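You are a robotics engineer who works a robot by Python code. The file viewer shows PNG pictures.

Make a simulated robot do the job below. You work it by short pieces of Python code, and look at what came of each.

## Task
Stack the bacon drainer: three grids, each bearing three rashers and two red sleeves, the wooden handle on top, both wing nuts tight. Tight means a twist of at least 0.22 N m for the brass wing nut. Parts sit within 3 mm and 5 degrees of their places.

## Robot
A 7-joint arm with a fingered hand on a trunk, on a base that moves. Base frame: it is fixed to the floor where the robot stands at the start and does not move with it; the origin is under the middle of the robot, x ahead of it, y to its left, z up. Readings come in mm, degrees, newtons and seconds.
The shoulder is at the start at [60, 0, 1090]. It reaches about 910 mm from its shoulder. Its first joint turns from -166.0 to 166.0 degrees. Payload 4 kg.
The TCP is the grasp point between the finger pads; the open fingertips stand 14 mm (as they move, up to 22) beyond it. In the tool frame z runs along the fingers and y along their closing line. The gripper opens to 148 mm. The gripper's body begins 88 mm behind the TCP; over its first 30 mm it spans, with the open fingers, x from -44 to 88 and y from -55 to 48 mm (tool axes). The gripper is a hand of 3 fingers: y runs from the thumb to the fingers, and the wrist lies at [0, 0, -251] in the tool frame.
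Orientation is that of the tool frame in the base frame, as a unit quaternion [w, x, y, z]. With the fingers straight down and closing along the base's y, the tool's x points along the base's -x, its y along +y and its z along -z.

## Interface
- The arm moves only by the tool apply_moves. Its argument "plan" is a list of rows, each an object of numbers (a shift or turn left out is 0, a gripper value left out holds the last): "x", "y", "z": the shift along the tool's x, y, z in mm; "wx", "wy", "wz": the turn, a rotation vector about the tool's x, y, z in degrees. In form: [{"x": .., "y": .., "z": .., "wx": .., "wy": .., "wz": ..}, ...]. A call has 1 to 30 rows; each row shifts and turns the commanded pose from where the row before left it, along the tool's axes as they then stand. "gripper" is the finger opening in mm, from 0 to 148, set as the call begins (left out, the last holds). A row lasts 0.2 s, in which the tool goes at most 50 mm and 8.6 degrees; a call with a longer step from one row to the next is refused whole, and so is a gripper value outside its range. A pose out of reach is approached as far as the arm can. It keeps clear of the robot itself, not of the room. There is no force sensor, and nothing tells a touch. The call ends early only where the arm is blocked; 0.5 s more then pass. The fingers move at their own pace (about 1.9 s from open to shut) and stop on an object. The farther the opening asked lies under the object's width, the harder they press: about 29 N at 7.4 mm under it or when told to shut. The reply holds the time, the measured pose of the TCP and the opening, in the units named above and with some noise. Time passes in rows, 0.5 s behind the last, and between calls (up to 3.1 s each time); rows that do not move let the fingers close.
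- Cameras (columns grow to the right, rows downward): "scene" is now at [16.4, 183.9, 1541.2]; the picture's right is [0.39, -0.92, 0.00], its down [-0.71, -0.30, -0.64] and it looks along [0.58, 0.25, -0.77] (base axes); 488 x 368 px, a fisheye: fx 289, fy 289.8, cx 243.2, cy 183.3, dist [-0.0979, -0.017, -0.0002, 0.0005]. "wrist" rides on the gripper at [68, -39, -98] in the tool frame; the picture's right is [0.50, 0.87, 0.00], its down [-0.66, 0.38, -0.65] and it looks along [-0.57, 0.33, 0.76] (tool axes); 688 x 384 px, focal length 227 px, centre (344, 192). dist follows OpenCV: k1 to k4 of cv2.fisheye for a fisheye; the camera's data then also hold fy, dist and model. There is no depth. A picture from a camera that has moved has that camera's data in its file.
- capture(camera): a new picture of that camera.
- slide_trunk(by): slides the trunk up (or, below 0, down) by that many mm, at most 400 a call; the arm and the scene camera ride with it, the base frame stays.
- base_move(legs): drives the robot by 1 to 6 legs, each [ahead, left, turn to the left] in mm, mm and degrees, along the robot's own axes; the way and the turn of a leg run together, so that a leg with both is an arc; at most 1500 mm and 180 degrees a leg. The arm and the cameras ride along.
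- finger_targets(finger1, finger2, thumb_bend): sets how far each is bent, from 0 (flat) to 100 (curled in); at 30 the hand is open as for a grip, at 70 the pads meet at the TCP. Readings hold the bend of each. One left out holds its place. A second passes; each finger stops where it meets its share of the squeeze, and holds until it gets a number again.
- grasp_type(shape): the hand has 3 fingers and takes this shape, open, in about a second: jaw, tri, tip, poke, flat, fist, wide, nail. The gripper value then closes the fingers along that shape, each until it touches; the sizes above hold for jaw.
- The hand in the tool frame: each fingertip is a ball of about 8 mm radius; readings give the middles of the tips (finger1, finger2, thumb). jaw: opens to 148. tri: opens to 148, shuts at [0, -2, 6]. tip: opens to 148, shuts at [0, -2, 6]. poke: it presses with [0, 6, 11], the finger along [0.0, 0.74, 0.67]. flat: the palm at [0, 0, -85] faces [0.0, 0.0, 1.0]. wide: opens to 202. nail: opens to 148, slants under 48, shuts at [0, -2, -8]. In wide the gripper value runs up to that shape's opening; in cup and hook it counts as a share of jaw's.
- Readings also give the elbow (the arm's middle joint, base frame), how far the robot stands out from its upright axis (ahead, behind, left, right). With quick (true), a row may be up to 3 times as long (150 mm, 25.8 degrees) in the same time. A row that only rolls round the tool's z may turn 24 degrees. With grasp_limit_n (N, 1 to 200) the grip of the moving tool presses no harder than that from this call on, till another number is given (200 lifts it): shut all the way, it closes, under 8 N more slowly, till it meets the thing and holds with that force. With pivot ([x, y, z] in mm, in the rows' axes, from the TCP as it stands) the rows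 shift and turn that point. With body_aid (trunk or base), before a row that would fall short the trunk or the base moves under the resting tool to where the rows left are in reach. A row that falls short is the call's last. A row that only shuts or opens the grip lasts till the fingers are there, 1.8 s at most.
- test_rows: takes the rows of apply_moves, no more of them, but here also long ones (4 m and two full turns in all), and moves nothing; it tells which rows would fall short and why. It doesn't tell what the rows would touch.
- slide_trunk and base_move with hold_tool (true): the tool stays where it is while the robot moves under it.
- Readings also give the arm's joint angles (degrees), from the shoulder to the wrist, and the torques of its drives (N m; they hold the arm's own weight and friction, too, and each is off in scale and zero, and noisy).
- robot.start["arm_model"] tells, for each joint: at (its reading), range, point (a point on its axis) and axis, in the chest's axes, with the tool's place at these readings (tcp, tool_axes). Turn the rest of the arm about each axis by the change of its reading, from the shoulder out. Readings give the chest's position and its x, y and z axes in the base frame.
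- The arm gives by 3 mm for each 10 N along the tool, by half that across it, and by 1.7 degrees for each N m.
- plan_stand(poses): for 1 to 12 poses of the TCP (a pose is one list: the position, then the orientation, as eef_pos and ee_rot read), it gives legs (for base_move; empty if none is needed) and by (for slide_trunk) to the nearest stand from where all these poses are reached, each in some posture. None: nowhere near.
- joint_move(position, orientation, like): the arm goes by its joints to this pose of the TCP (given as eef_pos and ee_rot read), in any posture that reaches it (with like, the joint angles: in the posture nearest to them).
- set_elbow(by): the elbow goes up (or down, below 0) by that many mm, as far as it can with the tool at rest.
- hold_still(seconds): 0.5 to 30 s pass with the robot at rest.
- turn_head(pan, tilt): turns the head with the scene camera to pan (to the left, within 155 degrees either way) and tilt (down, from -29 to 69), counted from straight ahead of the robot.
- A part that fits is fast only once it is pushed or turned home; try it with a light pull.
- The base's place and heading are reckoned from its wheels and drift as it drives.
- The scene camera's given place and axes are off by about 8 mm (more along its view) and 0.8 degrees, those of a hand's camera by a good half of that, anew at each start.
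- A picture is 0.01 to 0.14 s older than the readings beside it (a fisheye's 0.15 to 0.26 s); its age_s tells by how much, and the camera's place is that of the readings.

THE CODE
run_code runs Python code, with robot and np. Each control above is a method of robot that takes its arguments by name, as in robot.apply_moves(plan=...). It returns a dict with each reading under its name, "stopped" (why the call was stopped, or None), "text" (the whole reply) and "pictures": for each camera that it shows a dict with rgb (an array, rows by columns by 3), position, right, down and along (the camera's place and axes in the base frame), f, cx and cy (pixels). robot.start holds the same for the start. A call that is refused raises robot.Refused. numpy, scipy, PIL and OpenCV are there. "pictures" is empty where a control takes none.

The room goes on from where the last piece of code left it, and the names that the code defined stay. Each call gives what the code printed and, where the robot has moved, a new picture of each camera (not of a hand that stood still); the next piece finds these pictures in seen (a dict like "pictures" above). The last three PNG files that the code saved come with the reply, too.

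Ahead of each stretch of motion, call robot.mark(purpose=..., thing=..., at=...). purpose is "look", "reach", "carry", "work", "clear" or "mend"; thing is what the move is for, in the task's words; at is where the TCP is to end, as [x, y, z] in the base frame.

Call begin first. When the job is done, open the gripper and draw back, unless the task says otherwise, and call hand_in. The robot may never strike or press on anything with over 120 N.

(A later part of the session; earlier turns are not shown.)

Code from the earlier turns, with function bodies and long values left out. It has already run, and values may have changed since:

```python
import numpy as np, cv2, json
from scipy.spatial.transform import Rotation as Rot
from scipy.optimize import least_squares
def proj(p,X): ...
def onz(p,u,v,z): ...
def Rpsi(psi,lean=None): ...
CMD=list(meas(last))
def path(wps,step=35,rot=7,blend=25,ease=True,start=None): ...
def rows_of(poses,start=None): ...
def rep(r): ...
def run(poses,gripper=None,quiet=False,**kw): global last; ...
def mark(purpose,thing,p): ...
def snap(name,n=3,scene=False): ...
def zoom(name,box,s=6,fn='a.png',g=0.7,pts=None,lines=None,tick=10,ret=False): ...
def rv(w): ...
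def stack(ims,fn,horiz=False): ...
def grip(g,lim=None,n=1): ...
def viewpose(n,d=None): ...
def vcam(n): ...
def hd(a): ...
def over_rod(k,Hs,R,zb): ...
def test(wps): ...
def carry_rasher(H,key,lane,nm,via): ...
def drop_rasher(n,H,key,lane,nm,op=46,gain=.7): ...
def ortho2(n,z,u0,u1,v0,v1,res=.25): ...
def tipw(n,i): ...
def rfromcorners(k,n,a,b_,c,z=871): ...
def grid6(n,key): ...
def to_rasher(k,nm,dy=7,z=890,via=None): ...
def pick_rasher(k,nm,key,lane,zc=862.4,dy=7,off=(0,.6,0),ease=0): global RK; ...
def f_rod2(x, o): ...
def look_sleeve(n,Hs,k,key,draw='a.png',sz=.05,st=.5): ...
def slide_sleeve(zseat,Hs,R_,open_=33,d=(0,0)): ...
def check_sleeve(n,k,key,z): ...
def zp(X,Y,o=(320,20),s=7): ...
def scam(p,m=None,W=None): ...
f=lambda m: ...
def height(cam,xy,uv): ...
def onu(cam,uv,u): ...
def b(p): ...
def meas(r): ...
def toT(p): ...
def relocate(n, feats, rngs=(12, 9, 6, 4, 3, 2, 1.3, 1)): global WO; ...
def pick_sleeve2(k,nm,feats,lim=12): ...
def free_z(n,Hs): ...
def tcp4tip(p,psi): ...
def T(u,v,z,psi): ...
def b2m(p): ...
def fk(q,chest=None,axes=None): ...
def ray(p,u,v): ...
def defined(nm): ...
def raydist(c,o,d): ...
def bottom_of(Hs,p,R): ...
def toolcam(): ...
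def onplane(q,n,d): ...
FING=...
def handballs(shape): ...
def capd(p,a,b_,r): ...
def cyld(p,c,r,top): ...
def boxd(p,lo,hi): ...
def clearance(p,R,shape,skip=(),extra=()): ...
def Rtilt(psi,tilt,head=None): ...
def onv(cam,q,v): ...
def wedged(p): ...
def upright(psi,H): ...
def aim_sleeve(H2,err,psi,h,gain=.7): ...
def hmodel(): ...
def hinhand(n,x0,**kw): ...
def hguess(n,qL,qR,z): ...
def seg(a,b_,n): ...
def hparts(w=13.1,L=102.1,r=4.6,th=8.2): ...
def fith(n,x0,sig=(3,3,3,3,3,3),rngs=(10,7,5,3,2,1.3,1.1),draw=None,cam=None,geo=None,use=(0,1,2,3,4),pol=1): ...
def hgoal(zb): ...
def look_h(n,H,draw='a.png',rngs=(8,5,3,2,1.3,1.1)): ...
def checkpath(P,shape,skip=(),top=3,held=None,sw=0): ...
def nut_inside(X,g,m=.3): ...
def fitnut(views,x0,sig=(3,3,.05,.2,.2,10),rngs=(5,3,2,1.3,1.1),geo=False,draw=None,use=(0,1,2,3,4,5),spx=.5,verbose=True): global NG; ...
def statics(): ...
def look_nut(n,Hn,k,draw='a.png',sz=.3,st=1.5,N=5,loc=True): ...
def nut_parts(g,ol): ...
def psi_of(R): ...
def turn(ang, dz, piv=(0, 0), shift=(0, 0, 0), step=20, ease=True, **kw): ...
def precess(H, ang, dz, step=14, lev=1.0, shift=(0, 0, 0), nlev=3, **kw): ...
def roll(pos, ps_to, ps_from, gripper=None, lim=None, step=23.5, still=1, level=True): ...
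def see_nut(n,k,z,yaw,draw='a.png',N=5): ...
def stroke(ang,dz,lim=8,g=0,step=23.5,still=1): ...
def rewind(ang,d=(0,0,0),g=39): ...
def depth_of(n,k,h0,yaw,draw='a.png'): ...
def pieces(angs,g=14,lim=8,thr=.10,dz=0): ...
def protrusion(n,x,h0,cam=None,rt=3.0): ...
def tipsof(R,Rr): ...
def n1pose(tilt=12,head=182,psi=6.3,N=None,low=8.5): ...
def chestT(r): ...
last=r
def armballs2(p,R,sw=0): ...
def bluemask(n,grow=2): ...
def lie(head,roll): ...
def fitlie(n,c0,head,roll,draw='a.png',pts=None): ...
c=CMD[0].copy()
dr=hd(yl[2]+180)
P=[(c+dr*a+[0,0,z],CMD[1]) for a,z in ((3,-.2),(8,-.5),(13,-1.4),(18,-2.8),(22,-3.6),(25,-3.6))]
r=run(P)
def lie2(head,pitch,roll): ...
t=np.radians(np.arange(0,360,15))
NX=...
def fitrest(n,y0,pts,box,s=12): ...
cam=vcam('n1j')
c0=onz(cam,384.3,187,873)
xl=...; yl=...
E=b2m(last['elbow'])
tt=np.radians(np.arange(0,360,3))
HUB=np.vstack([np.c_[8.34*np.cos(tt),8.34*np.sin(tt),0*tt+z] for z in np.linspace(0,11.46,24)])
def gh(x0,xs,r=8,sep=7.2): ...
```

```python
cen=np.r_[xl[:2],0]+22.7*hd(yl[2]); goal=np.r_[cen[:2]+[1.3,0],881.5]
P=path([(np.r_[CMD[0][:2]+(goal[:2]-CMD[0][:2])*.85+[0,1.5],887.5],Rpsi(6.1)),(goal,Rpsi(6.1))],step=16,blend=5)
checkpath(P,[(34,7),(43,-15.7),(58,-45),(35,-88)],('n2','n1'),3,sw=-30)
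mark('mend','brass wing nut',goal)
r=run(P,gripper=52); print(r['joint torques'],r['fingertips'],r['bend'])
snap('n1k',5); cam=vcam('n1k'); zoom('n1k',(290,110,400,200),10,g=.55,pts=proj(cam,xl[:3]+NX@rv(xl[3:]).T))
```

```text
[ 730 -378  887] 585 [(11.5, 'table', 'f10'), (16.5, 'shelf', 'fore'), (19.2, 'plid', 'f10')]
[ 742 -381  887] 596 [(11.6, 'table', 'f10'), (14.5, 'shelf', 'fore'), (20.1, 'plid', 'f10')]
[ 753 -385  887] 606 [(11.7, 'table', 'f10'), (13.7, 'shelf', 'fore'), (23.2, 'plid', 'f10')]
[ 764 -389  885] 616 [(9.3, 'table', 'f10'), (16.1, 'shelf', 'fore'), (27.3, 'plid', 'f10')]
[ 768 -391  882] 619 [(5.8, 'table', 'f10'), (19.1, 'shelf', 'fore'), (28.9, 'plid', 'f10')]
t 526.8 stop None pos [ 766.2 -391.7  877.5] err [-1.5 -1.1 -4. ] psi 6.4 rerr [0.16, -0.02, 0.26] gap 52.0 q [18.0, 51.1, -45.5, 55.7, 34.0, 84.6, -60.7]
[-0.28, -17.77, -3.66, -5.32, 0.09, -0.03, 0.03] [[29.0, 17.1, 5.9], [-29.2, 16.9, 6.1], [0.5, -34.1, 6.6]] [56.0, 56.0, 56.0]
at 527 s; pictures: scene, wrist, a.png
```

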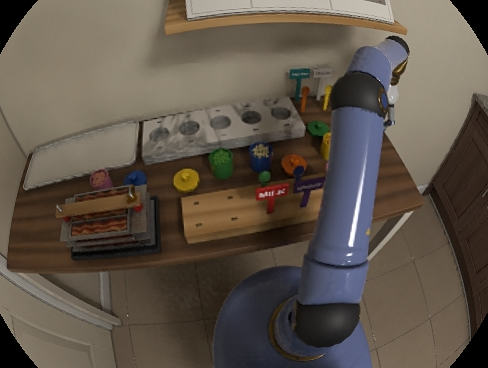

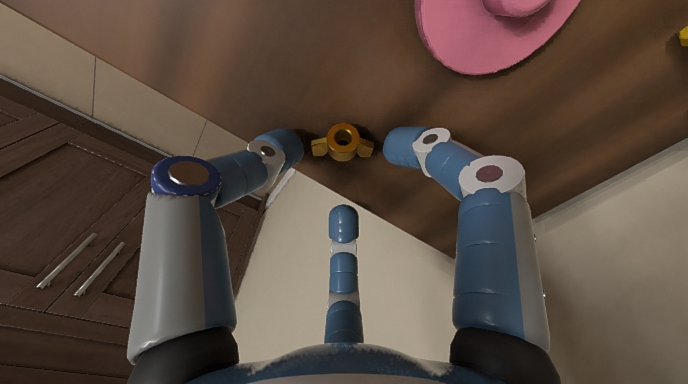

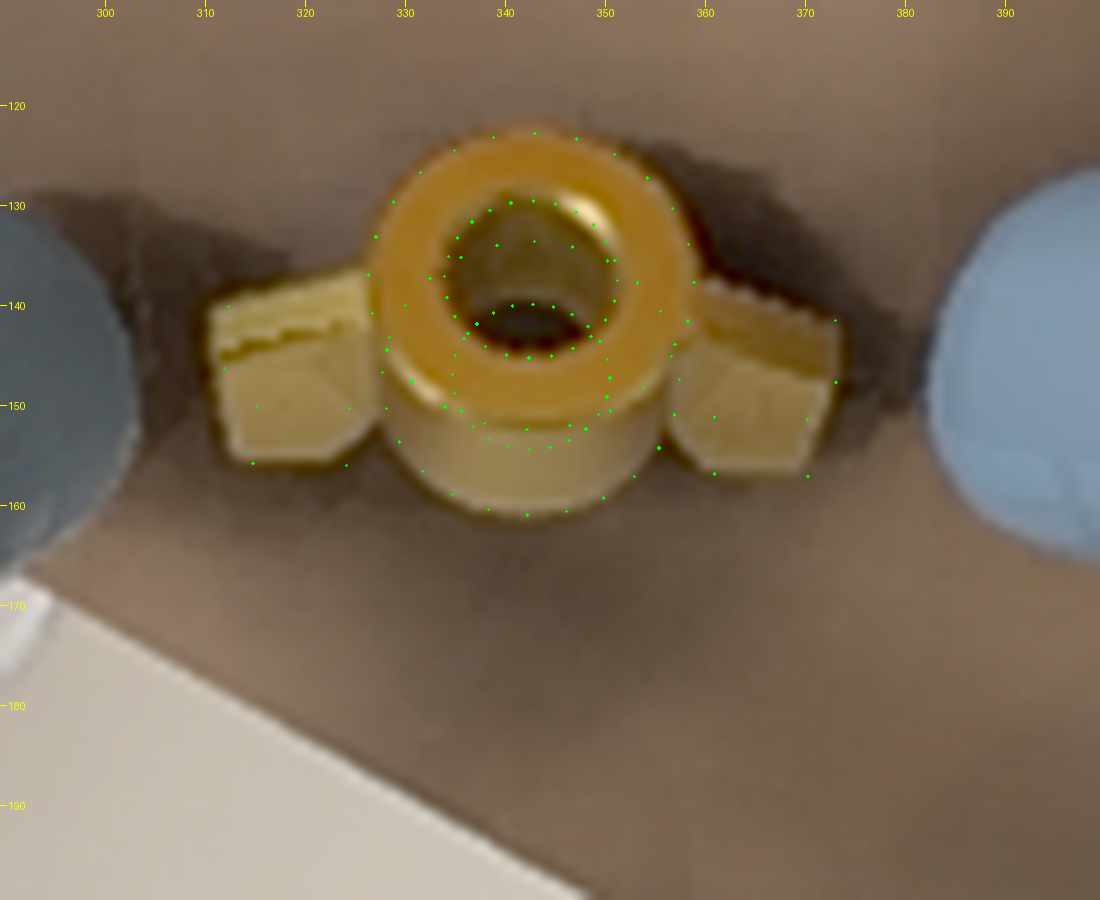

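```python
pv=viewpose('n1k'); print(pv[0])
yl,xl=fitrest('n1k',yl,[((0,0,0),(342.5,137.2)),((0,8.34,11.46),(342.2,161.2)),((0,-8.34,0),(343,122.5)),((-16.6,1.84,20.4),(312.8,155.3)),((16.6,1.84,20.4),(369.3,156.6)),((-8.34,0,0),(326.3,136.5)),((8.34,0,0),(359.2,137.7))],(290,110,400,200),8)
def innut(x,p): return rv(x[3:]).T@(p-x[:3])
for q in ((24.2,14,5.6),(0,-28,5.8)):
    w=pv[0]+pv[1]@np.array(q); print('height %.1f'%(w[2]-860.2),innut(xl,w),'if at 8.3:',innut(xl,np.r_[w[:2],868.5]))
```

```text
[ 766.8 -391.6  878.9]
[ 753.  -372.1  302.9  -35.8   -1.5] [ 0.3  0.  -0.4 -0.5 -0.1  0.   0.5  0.1 -0.5 -0.   0.2  0.3 -0.1 -0.1]
[ 753.  -372.1  874. ]
height 13.2 [24.3  5.1  7.3] if at 8.3: [24.4  1.2 10.1]
height 12.9 [-24.1   5.3   9.7] if at 8.3: [-24.1   1.6  12.4]
at 527 s; pictures: a.png
```

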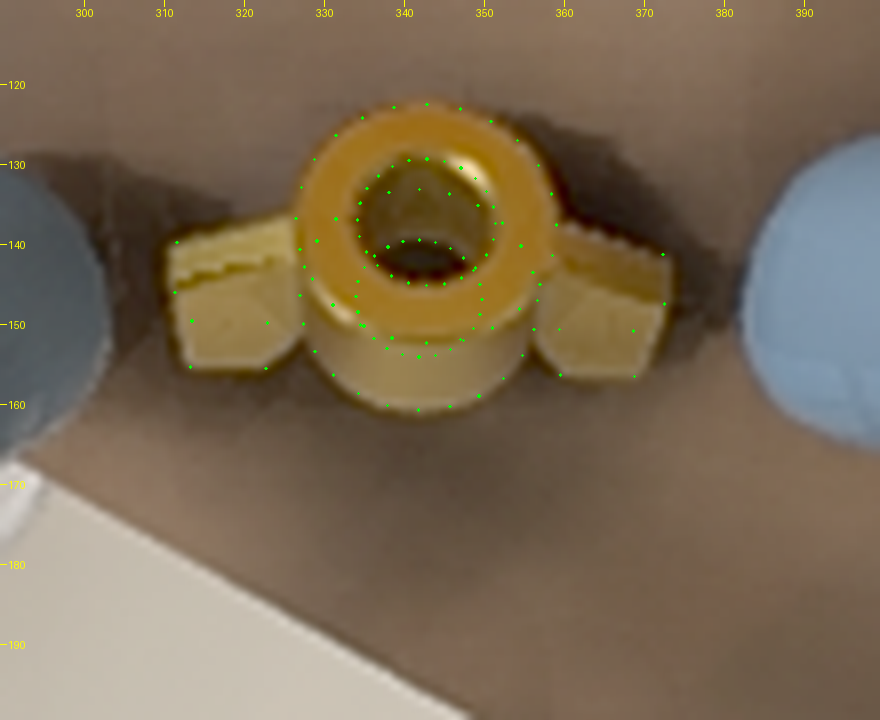

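```python
goal=CMD[0]+2*hd(125)+[0,0,-4.8]; mark('mend','brass wing nut',goal)
r=run([(goal,Rpsi(4.6))],grasp_limit_n=8); print(r['joint torques'],r['fingertips'],r['bend'])
r=robot.finger_targets(finger1=62,thumb_bend=62); last=r; rep(r); print(r['joint torques'],r['fingertips'],r['bend'])
snap('n1l',5); cam=vcam('n1l'); pv=viewpose('n1l'); print(pv[0]); zoom('n1l',(290,110,400,200),10,g=.55,pts=proj(cam,xl[:3]+NX@rv(xl[3:]).T))
for q in r['fingertips']:
    w=pv[0]+pv[1]@np.array(q); print('height %.1f'%(w[2]-860.2),innut(xl,w))
```

```text
t 527.4 stop None pos [ 764.1 -389.   875.1] err [-2.4 -0.  -1.6] psi 4.9 rerr [0.16, -0.03, 0.27] gap 52.0 q [17.3, 50.8, -45.7, 57.2, 34.1, 83.6, -59.5]
[0.48, -16.05, -3.08, -4.44, 0.02, -0.07, -0.02] [[29.0, 17.1, 5.9], [-29.2, 16.9, 6.1], [0.5, -34.1, 6.6]] [56.0, 56.0, 56.0]
t 528.7 stop None pos [ 765.5 -390.   874.8] err [-1.  -1.1 -1.9] psi 4.8 rerr [0.39, -0.15, 0.17] gap 31.8 q [17.4, 50.9, -45.6, 57.0, 34.2, 83.9, -59.5]
[0.56, -15.4, -2.72, -4.23, 0.11, -0.22, 0.0] [[28.5, 16.3, 6.6], [-29.2, 16.9, 6.1], [0.6, -21.4, 5.4]] [57.0, 56.0, 63.0]
[ 765.7 -389.9  875.5]
height 8.9 [28.8 -0.7  6.4]
height 9.1 [ 1.4 28.7 47.8]
height 9.9 [-17.7   3.   11.4]
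at 529 s; pictures: scene, wrist, a.png
```

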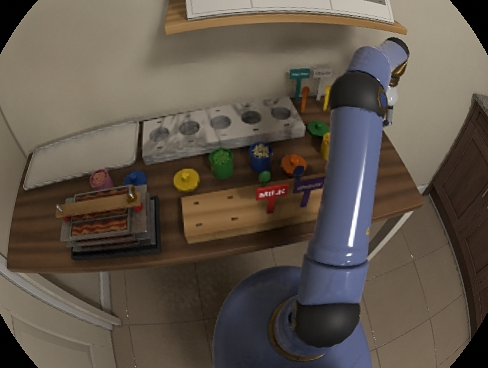

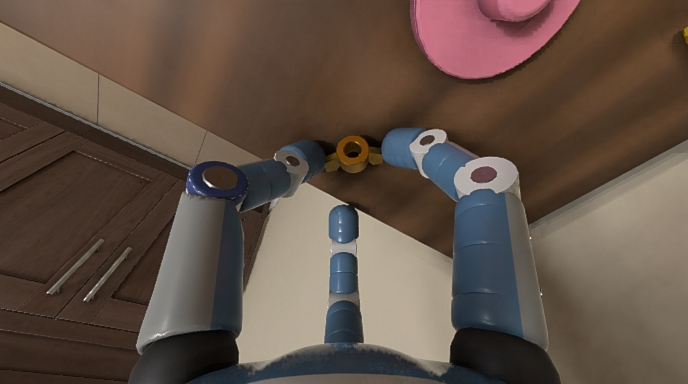

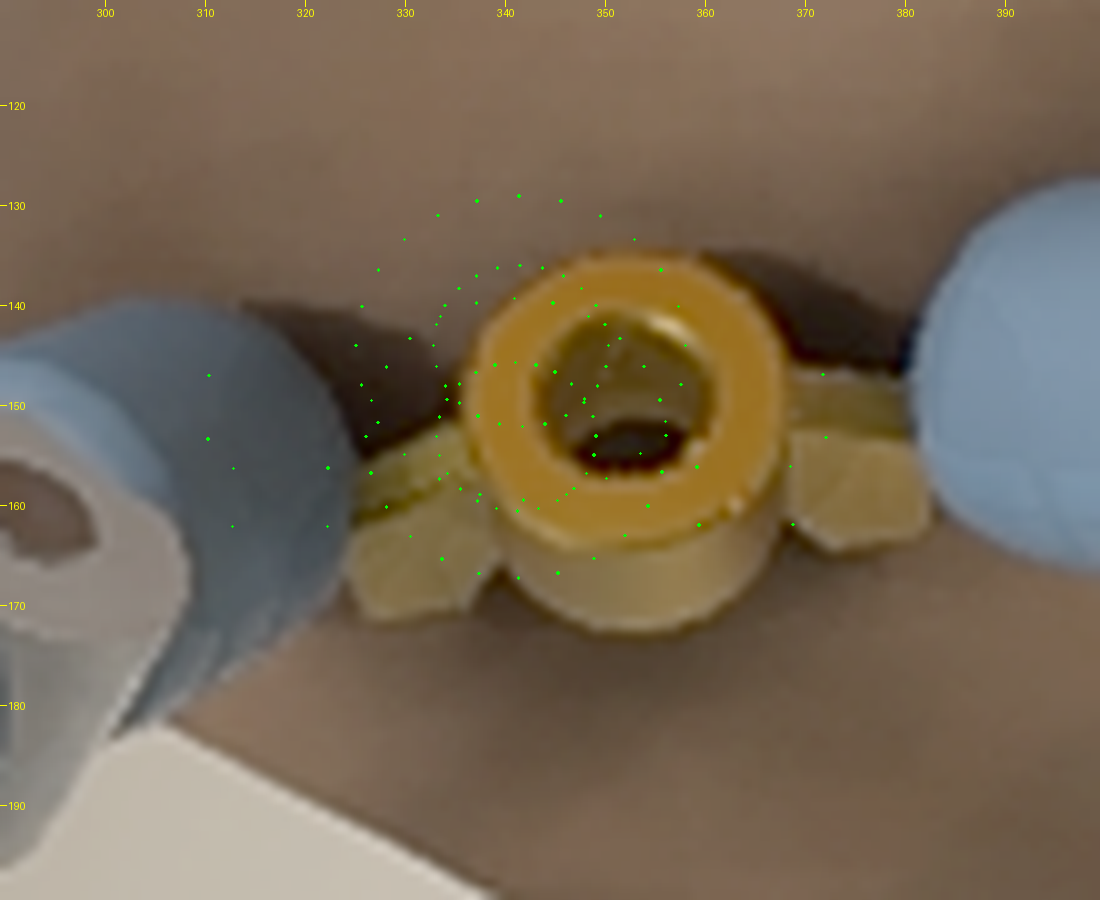

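```python
yl,xl=fitrest('n1l',yl+[6,0,8,0,0],[((0,0,0),(352,149.0)),((0,8.34,11.46),(353.5,172.7)),((0,-8.34,0),(351.5,134.8)),((-16.6,1.84,20.4),(326.3,171.3)),((16.6,1.84,20.4),(382.3,162.5)),((-11,1.84,20.4),(336.3,170.3)),((11,1.84,20.4),(372.8,164.5)),((-8.34,0,0),(335.8,151)),((8.34,0,0),(368.3,147.7))],(290,110,400,200),8)
for q in r['fingertips']:
    w=pv[0]+pv[1]@np.array(q); print('height %.1f'%(w[2]-860.2),innut(xl,w))
print(r['text'])
```

```text
[ 759.3 -371.7  310.9  -33.7   -2.3] [ 0.1  0.3  1.4 -0.6 -1.2  0.2  0.6 -0.5 -0.6  1.  -0.2 -0.7 -0.4  0.3
  0.4  0.5 -0.1 -0.6]
[ 759.3 -371.7  873.6]
height 8.9 [22.9 -0.3  6.2]
height 9.1 [-11.6  24.6  45.2]
height 9.9 [-24.   -1.2   6. ]
t: 528.7
eef_pos: [857.9, -51.9, 874.8]
ee_rot: [-0.002, 0.514, 0.858, 0.003]
finger_gap: 31.8
shape: fingers
bend: [57.0, 56.0, 63.0]
fingertips: [[28.5, 16.3, 6.6], [-29.2, 16.9, 6.1], [0.6, -21.4, 5.4]]
joint angles: [17.4, 50.9, -45.6, 57.0, 34.2, 83.9, -59.5]
joint torques: [0.56, -15.4, -2.72, -4.23, 0.11, -0.22, 0.0]
elbow: [570.1, 99.2, 1133.4]
trunk travel left (down, up): [-374.0, 216.0]
robot x, y, heading: [234.2, 69.3, 23.2]
stands out: [574.0, 344.0, 324.0, 423.0]
chest position: [235.6, 74.2, 939.7]
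chest axes: [[0.9189, 0.3946, 0.0002], [-0.3946, 0.9189, -0.0002], [-0.0003, 0.0001, 1.0]]
head pan, tilt: [-12.0, 55.0]
at 529 s; pictures: a.png
```

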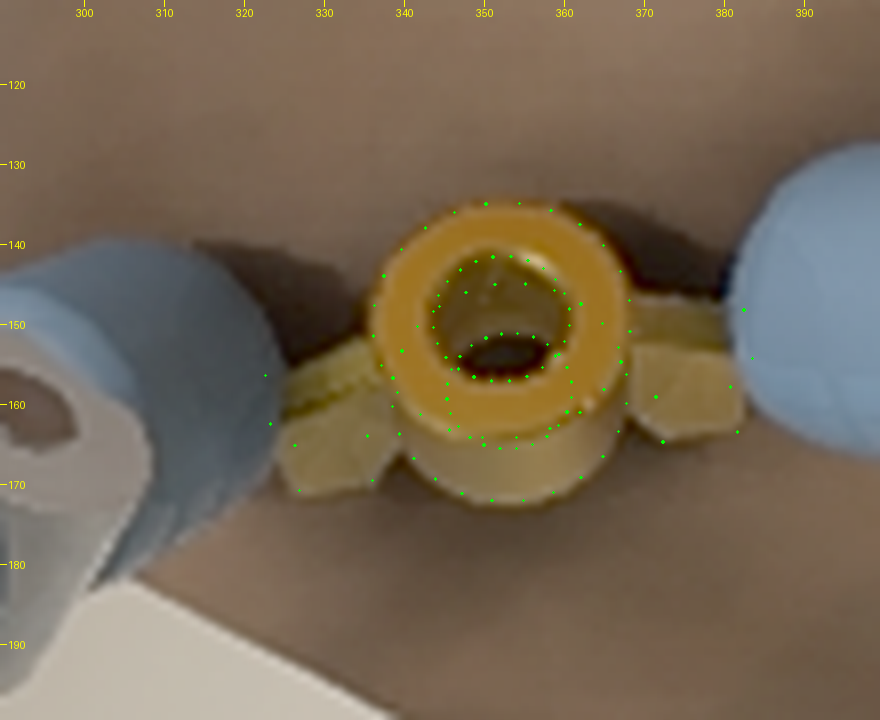

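```python
tp=np.array(last['fingertips']); PT=(tp[0]+tp[2])/2; R0=CMD[1].copy(); P0=CMD[0]+R0@PT
ax=R0@(tp[0]-tp[2]); ax[2]=0; ax/=np.linalg.norm(ax); h0=np.degrees(np.arctan2(ax[1],ax[0]))+90; print('bottom dir',h0,P0)
def pp(Pw,head,lean,R0=R0,h0=h0,PT=PT):
    R=rv(lean*hd(head+90))@rv([0,0,head-h0])@R0; return np.array(Pw,float)-R@PT,R
def smooth(keys,f,step=35,rot=7,blend=.7):
    K=np.array(keys,float); c=[0.]
    for a,b_ in zip(K[:-1],K[1:]):
        pa,Ra=f(a); pb,Rb=f(b_); c.append(c[-1]+max(np.linalg.norm(pb-pa)/step,np.degrees(Rot.from_matrix(Ra.T@Rb).magnitude())/rot,.6))
    c=np.array(c); n=int(np.ceil(c[-1]+1)); w=np.ones(n); w[0]=.55; w[-1]=.45; out=[]
    for t in np.cumsum(w)/w.sum()*c[-1]:
        h=max(0,min(blend,t*.6,(c[-1]-t)*.6)); ts=np.linspace(t-h,t+h,9); out.append(f(np.array([np.interp(ts,c,K[:,j]).mean() for j in range(K.shape[1])])))
    return out
fP=lambda k:pp(k[:3],k[3],k[4])
z0=P0[2]
P=smooth([[*P0,h0,0],[P0[0]-4,P0[1]+1,z0+6,h0,0],[690,-378,z0+7,h0+3,2],[630,-362,z0+7,h0+15,10],[585,-335,z0+7,165,24],[566,-325,z0+6,180,34]],fP,step=30,rot=7.5)
checkpath(P,[(33,6.5),(42,-15.7),(58,-45),(35,-88)],('n2','n1','table'),3,sw=-30)
print(robot.test_rows(plan=rows_of(P))['text'][:400])
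# the later second pinch (fingers 1 and 2), leaning 68 degrees
for psi in (180-360,-60):
    R1=Rpsi(psi); Q=[P[-1],(np.array([579,-325,895.]),Rpsi(55)),(np.array([579,-325,895.]),Rpsi(-60)),(np.array([579,-325,875.]),R1),(np.array([562,-325,890.]),rv(68*hd(270))@R1)]
    print(psi,robot.test_rows(plan=rows_of(Q))['text'][:500])
```

```text
bottom dir 131.10340512076309 [ 762.8 -374.7  870.7]
[ 762 -388  881] 613 [(18.4, 'shelf', 'fore'), (26.7, 'plid', 'f10'), (45.8, 'woodsigns', 'upper')]
[ 736 -389  883] 592 [(19.2, 'shelf', 'fore'), (27.1, 'plid', 'f10'), (52.5, 'ocup', 'cam')]
[ 708 -391  884] 569 [(27.9, 'shelf', 'fore'), (31.8, 'ocup', 'f11'), (37.0, 'plid', 'f10')]
[ 680 -387  885] 538 [(11.0, 'ocup', 'f11'), (42.5, 'shelf', 'body-251'), (51.6, 'plid', 'f11')]
[ 653 -379  885] 500 [(2.5, 'ocup', 'f11'), (71.0, 'shelf', 'body-251'), (71.6, 'plid', 'f11')]
[ 632 -371  886] 466 [(13.8, 'ocup', 'f11'), (78.7, 'ycup', 'f11'), (91.0, 'plid', 'f10')]
[ 618 -361  887] 436 [(30.2, 'ocup', 'f11'), (81.6, 'ycup', 'f11'), (104.4, 'plid', 'f10')]
[ 605 -352  888] 410 [(45.3, 'ocup', 'f10'), (89.6, 'ycup', 'f11'), (109.4, 'plid', 'f20')]
[ 593 -344  889] 388 [(52.3, 'ocup', 'f20'), (101.1, 'ycup', 'f11'), (106.5, 'woodsigns', 'f11')]
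[ 585 -339  889] 374 [(51.8, 'ocup', 'f20'), (101.4, 'woodsigns', 'f11'), (111.9, 'ycup', 'f10')]
[ 577 -334  889] 366 [(52.7, 'ocup', 'f20'), (100.1, 'woodsigns', 'f11'), (116.3, 'ycup', 'f10')]
[ 574 -332  889] 364 [(53.7, 'ocup', 'f20'), (99.9, 'woodsigns', 'f11'), (118.5, 'ycup', 'f10')]
every row is in reach
fingertips at the last pose, as now bent (base frame): [[640.0, -50.0, 873.0], [688.0, -66.0, 900.0], [658.0, -93.0, 875.0]]
-180 every row is in reach
fingertips at the last pose, as now bent (base frame): [[655.0, -100.0, 869.0], [632.0, -48.0, 869.0], [655.0, -69.0, 904.0]]
-60 every row is in reach
fingertips at the last pose, as now bent (base frame): [[662.0, -67.0, 915.0], [655.0, -101.0, 869.0], [638.0, -58.0, 876.0]]
at 529 s; pictures: scene, wrist
```

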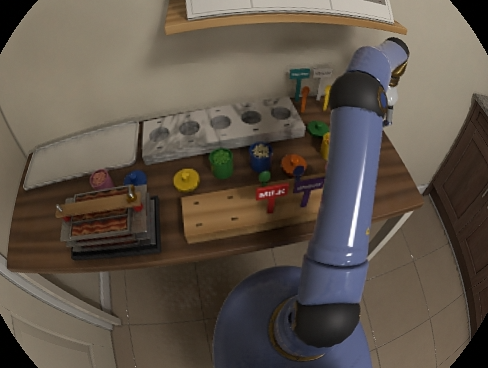

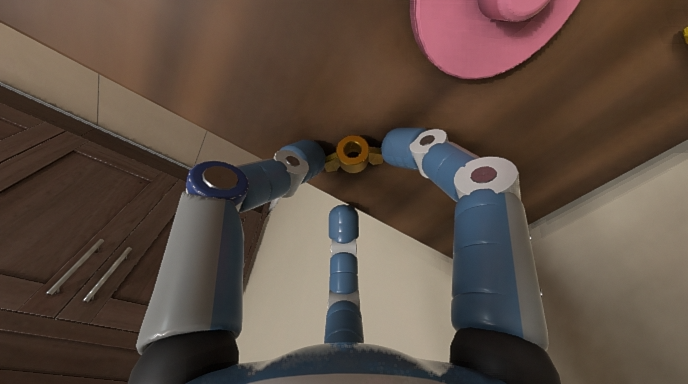

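```python
KA=[[*P0,h0,0],[P0[0]-3,P0[1]+1,z0+6,h0,0],[735,-376,z0+7.5,h0,0]]
P=smooth(KA,fP,step=22,rot=7.5,blend=.4); mark('mend','brass wing nut',P[-1][0])
r=run(P); print(r['fingertips'],r['bend'])
snap('n1m',3); stack([zoom('n1l',(305,120,400,190),7,g=.55,ret=True),zoom('n1m',(305,120,400,190),7,g=.55,ret=True)],'a.png',True)
```

```text
t 529.9 stop None pos [ 737.2 -392.3  880.8] err [-1.5 -2.  -3.4] psi 4.8 rerr [0.23, -0.12, 0.17] gap 32.0 q [16.2, 46.7, -46.4, 64.5, 32.4, 81.1, -62.6]
[[27.0, 15.1, 7.1], [-29.2, 16.9, 6.1], [-0.1, -23.5, 5.8]] [57.0, 56.0, 62.0]
at 530 s; pictures: scene, wrist, a.png
```

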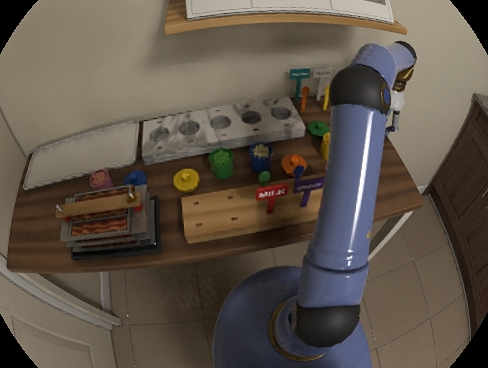

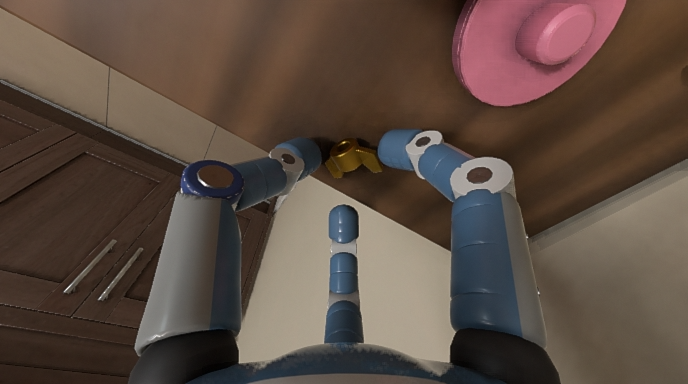

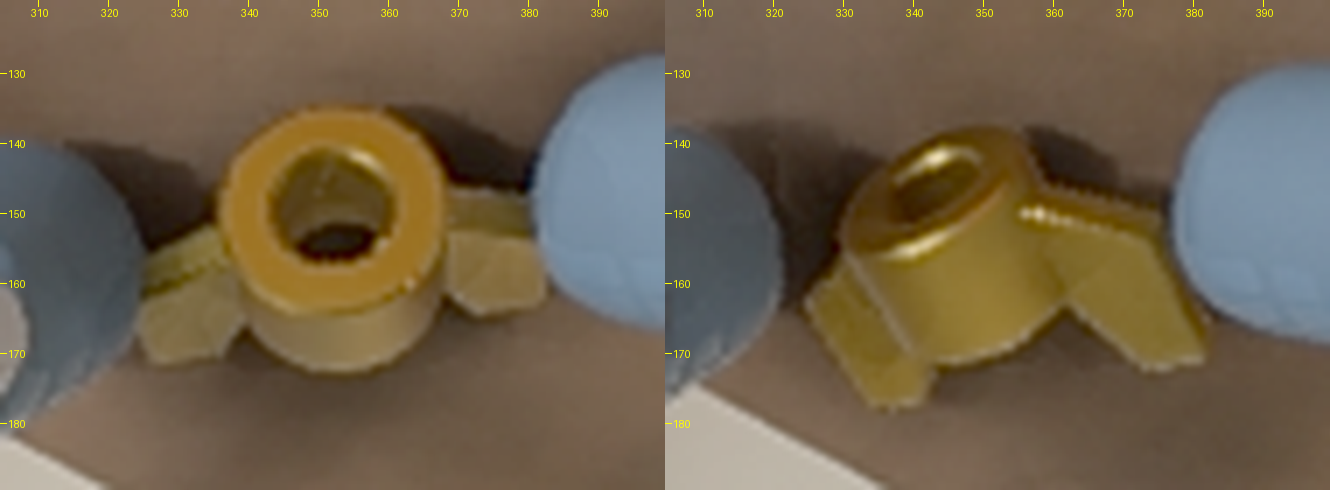

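```python
cam=vcam('n1m'); pv=viewpose('n1m'); print(pv[0]); zoom('n1m',(315,128,395,188),14,g=.55,fn='b.png',tick=5)
c0=onz(cam,344,146,868.5); print(c0)
yl,xl=fitrest('n1m',[*c0[:2],335,1,20],[((0,0,0),(344,146)),((-16.6,1.84,20.4),(334.3,177.3)),((16.6,1.84,20.4),(381.8,170.3)),((-11,1.84,20.4),(341,177.3)),((11,1.84,20.4),(373.3,172.8)),((16.6,1.84,6),(373,153.3)),((-16.6,1.84,6),(324.5,162.7))],(315,128,395,188),14)
for q in r['fingertips']:
    w=pv[0]+pv[1]@np.array(q); print('height %.1f'%(w[2]-860.2),innut(xl,w))
```

```text
[ 737.9 -391.7  881.7]
[ 730.6 -379.3  868.5]
[ 730.7 -380.   330.2   -2.1   19.8] [-0.6  1.2  0.   0.6  0.4  1.   0.6 -0.4 -0.1 -0.3  0.5 -0.9 -0.8 -1.1]
[ 730.7 -380.   868.9]
height 14.4 [24.9 -2.5  9. ]
height 15.3 [-17.   14.8  42.3]
height 15.6 [-16.5  13.   -7.5]
at 530 s; pictures: b.png, a.png
```

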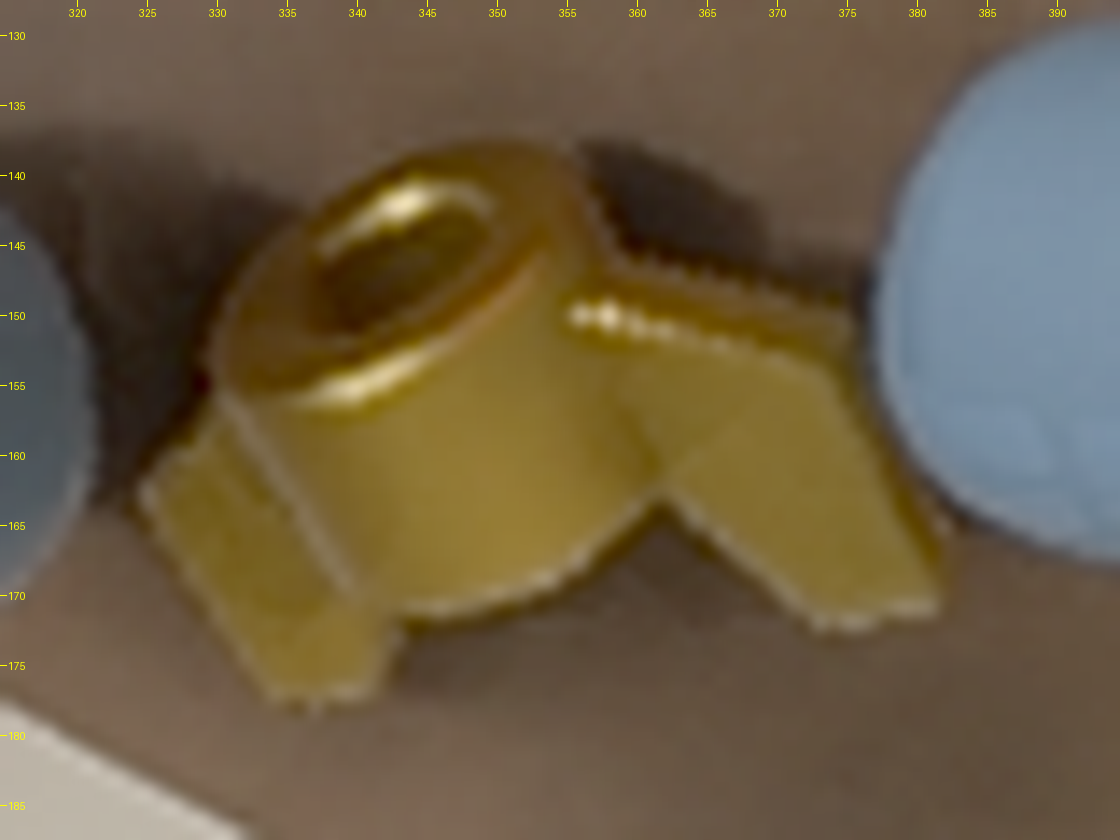

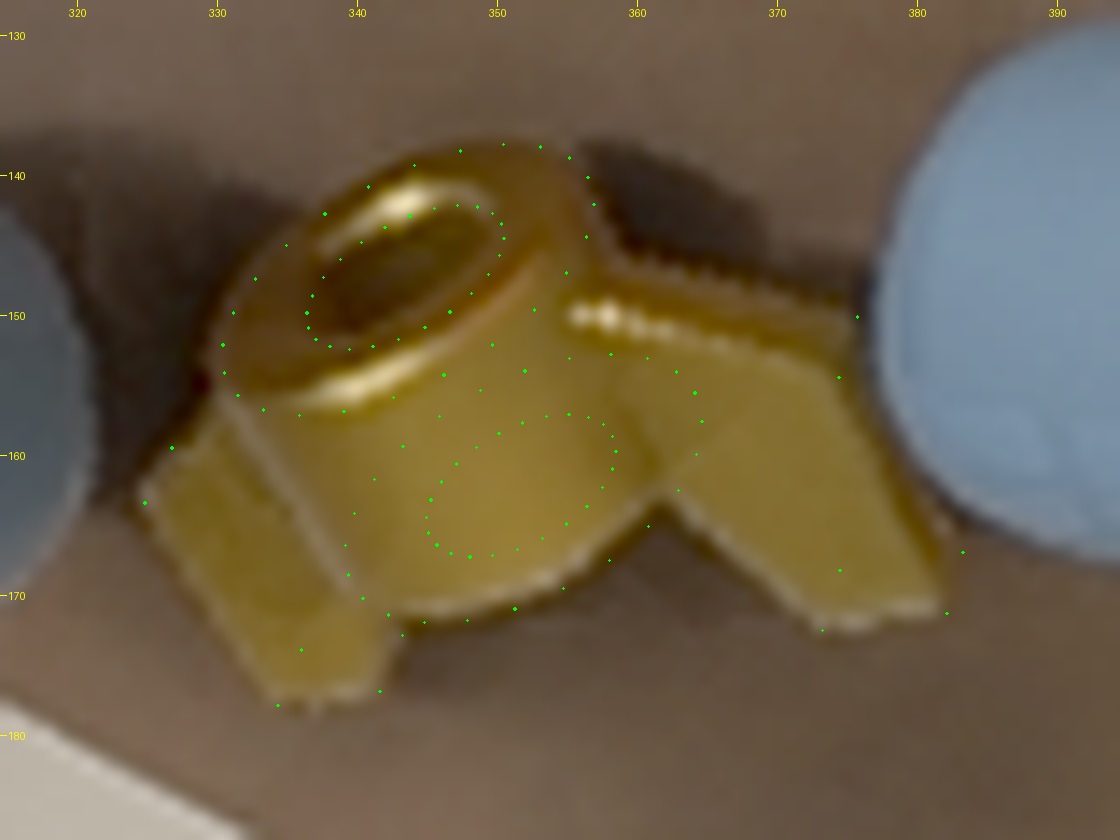

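```python
hov=np.array([731.8,-379.3,899.5]); psn=yl[2]-360
Pa=[(CMD[0]+1.5*hd(60)+[0,0,6],CMD[1]),(CMD[0]+1.5*hd(60)+[0,0,15],CMD[1])]
checkpath(Pa+[(hov,Rpsi(psn))],'jaw36',('n2','n1','table'),2,sw=-30)
mark('mend','brass wing nut',hov)
r=run(Pa)
r=roll(hov,psn,4.6,gripper=0,lim=20,step=10,still=0); r=grip(None,None,1) if r['finger_gap']>3 else r
print(r['joint torques'],r['fingertips'],r['bend'])
snap('n1n',5); cam=vcam('n1n'); pv=viewpose('n1n'); print(pv[0]); zoom('n1n',(300,105,400,195),10,g=.55,pts=proj(cam,xl[:3]+NX@rv(xl[3:]).T))
def tiprel(pv,r):
    for q in r['fingertips']:
        e=pv[0]+pv[1]@np.array(q)-xl[:3]; print('along %.1f lateral %.1f height %.1f'%(e@hd(yl[2]),e@hd(yl[2]+90),e[2]+xl[2]-860.2))
tiprel(pv,r)
```

```text
[ 739 -389  890] 600 [(13.5, 'shelf', 'fore'), (36.0, 'plid', 'f10')]
[ 739 -389  899] 603 [(7.0, 'shelf', 'fore'), (40.7, 'plid', 'f10')]
[ 732 -379  900] 592 [(6.8, 'shelf', 'fore'), (34.0, 'ocup', 'th1')]
t 530.7 stop None pos [ 737.4 -388.6  896. ] err [-2.1  0.4 -3.2] psi 4.8 rerr [0.23, -0.12, 0.17] gap 31.8 q [16.4, 45.9, -46.5, 62.9, 31.8, 83.1, -62.0]
t 531.9 stop None pos [ 731.2 -380.1  896.9] err [-0.6 -0.8 -2.6] psi -30.2 rerr [0.22, 0.07, -0.38] gap 6.3 q [11.2, 46.4, -54.6, 67.0, 36.5, 83.4, -30.2]
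t 532.7 stop None pos [ 731.1 -379.9  897.2] err [-0.7 -0.6 -2.3] psi -29.9 rerr [0.14, -0.07, -0.05] gap 0.0 q [11.2, 46.3, -54.5, 67.0, 36.5, 83.4, -30.4]
tips [[6.8, 4.2, 7.6], [-8.6, 3.6, 7.5], [-0.4, -6.1, 7.0]] [69.0, 69.0, 70.0]
[0.32, -15.59, -4.41, -5.31, 0.03, 0.02, 0.0] [[6.8, 4.2, 7.6], [-8.6, 3.6, 7.5], [-0.4, -6.1, 7.0]] [69.0, 69.0, 70.0]
[ 731.1 -379.5  898.2]
along 4.4 lateral 7.5 height 30.4
along 3.7 lateral -7.9 height 30.5
along -5.9 lateral 0.3 height 31.0
at 533 s; pictures: scene, wrist, a.png
```

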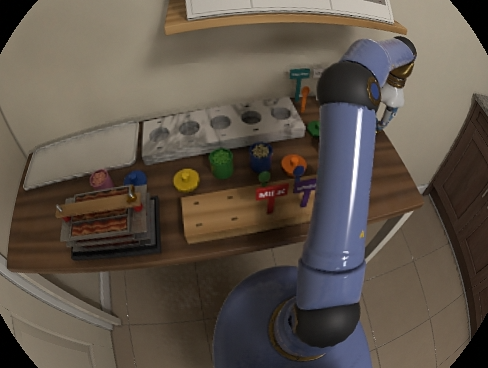

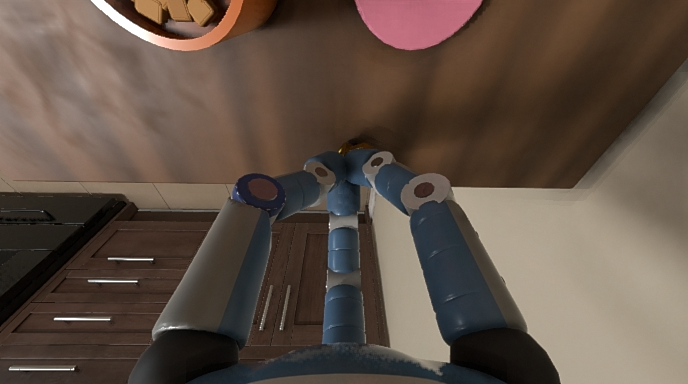

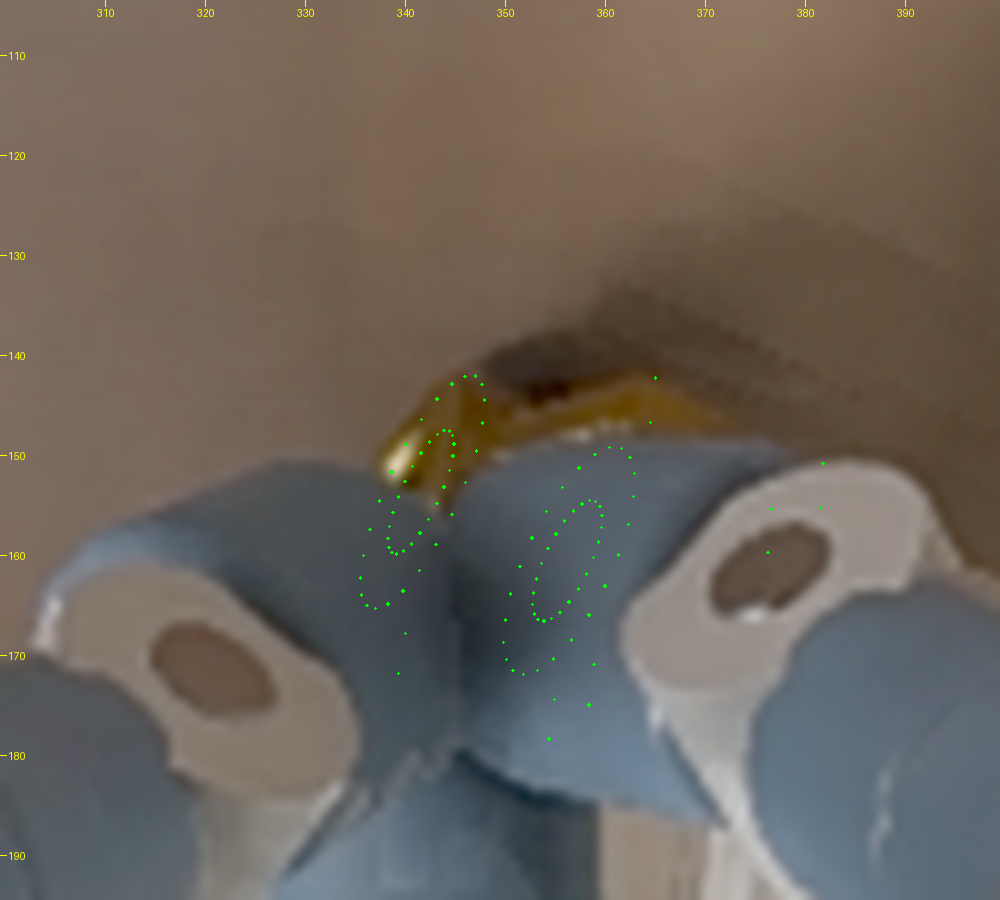

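```python
goal=CMD[0]-0.6*hd(yl[2])+0.2*hd(yl[2]+90)+[0,0,-9.5]; mark('mend','brass wing nut',goal)
r=run([(np.r_[goal[:2],CMD[0][2]-5.5],CMD[1]),(goal,CMD[1])]); print(r['joint torques'],r['fingertips'],r['bend'])
snap('n1o',5); cam=vcam('n1o'); pv=viewpose('n1o'); print(pv[0]); zoom('n1o',(300,105,400,195),10,g=.55,pts=proj(cam,xl[:3]+NX@rv(xl[3:]).T)); tiprel(pv,r); tiprel(meas(r),r)
```

```text
t 533.8 stop None pos [ 732.4 -380.1  890.4] err [ 1.  -1.2  0.4] psi -29.7 rerr [0.07, -0.22, 0.11] gap 0.0 q [10.9, 46.4, -54.3, 68.3, 36.6, 82.0, -30.8]
[1.17, -11.49, -2.69, -2.38, -0.26, -0.01, -0.02] [[5.5, 4.3, 6.7], [-7.1, 4.1, 5.0], [-0.4, -4.6, 5.7]] [71.0, 70.0, 70.0]
[ 731.5 -379.4  890.4]
along 4.8 lateral 6.4 height 23.6
along 4.6 lateral -6.2 height 25.2
along -4.1 lateral 0.5 height 24.5
along 5.8 lateral 6.3 height 23.5
along 5.6 lateral -6.3 height 25.2
along -3.1 lateral 0.4 height 24.5
at 534 s; pictures: scene, wrist, a.png
```

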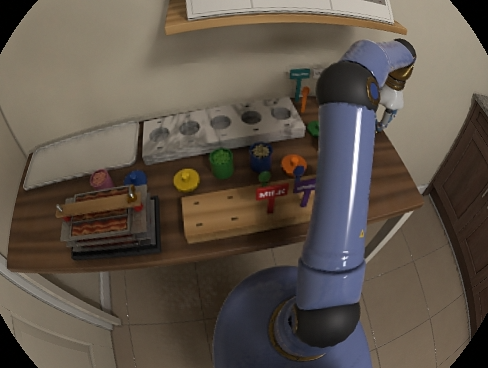

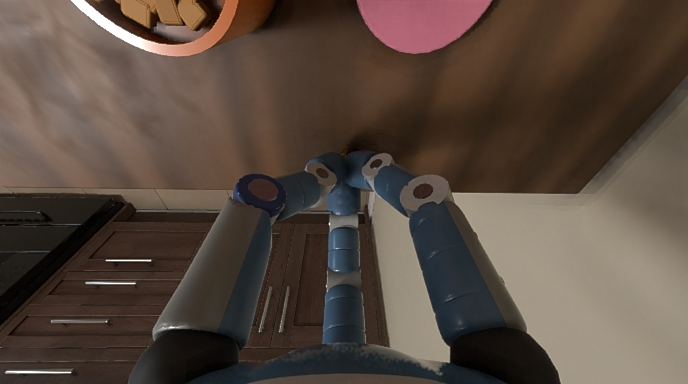

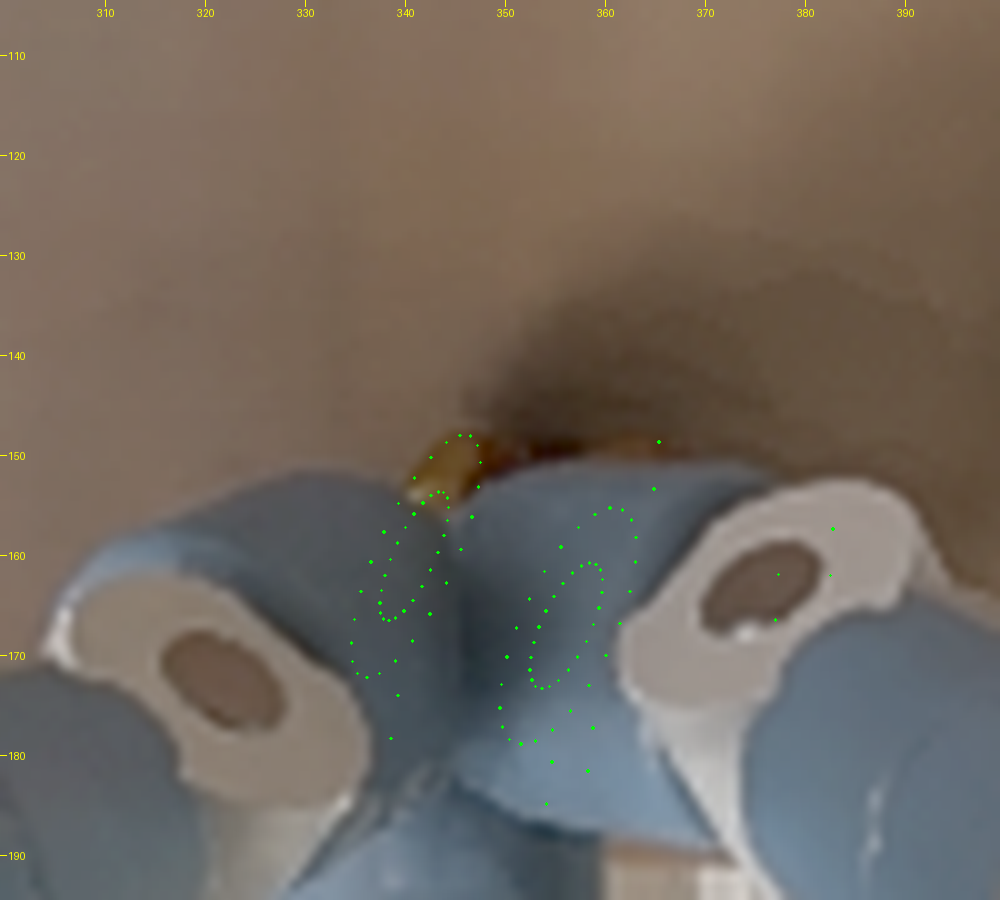

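```python
c=CMD[0].copy(); dr=hd(yl[2]+180)
P=[(c+dr*a+[0,0,z],CMD[1]) for a,z in ((2.5,.2),(7,.7),(12,1.1),(17,1.3),(22,1.6),(27,2.4),(31,3.2))]
mark('mend','brass wing nut',P[-1][0])
r=run(P); print(r['joint torques'],r['fingertips'])
snap('n1p',5); zoom('n1p',(310,125,430,225),9,g=.55)
```

```text
t 535.4 stop None pos [ 703.3 -366.   890.7] err [-1.2 -2.5 -2.5] psi -29.9 rerr [0.07, -0.22, -0.05] gap 0.0 q [6.1, 42.0, -57.3, 77.9, 35.2, 78.5, -33.5]
[0.23, -12.67, -3.67, -5.39, 0.16, -0.03, 0.05] [[5.5, 4.3, 6.7], [-6.7, 4.3, 6.5], [-0.4, -3.7, 6.3]]
at 536 s; pictures: scene, wrist, a.png
```

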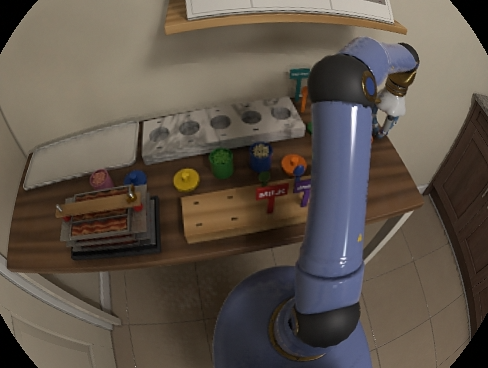

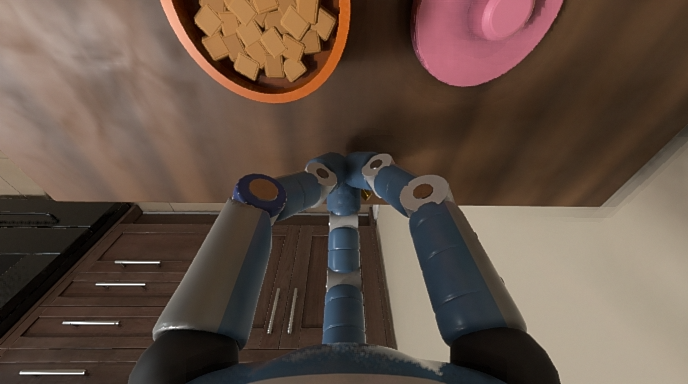

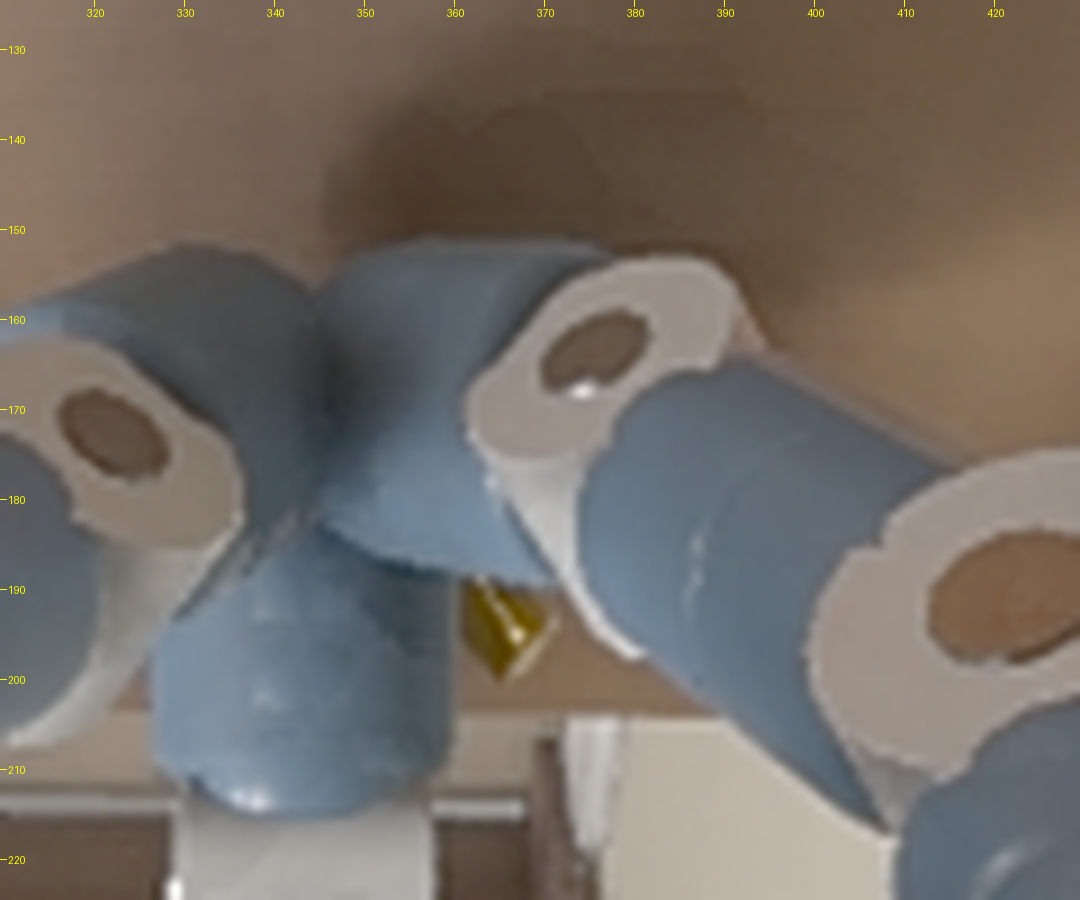

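```python
cam=vcam('n1p'); pv=viewpose('n1p'); print(pv[0])
for z in (880.6,874,868,862): print(z,[np.round(onz(cam,*q,z),1).tolist() for q in ((365,200),(371,193.5),(367,195),(363,189))])
xu=np.r_[xl[:2]+8.34*dr[:2],860.2,0,0,80]
stack([zoom('n1p',(320,150,390,215),10,g=.55,ret=True,pts=proj(cam,xu[:3]+NX@rv(xu[3:]).T)),zoom('n1p',(320,150,390,215),10,g=.55,ret=True,pts=proj(cam,xl[:3]+NX@rv(xl[3:]).T))],'a.png',True)
```

```text
[ 703.8 -365.   891.6]
880.6 [[719.0, -390.6, 880.6], [722.6, -384.8, 880.6], [720.1, -386.1, 880.6], [717.1, -380.9, 880.6]]
874 [[719.9, -396.7, 874.0], [723.7, -390.6, 874.0], [721.0, -391.9, 874.0], [717.9, -386.4, 874.0]]
868 [[720.7, -402.3, 868.0], [724.7, -395.8, 868.0], [721.9, -397.3, 868.0], [718.6, -391.5, 868.0]]
862 [[721.6, -407.9, 862.0], [725.7, -401.1, 862.0], [722.8, -402.6, 862.0], [719.3, -396.5, 862.0]]
at 536 s; pictures: a.png
```

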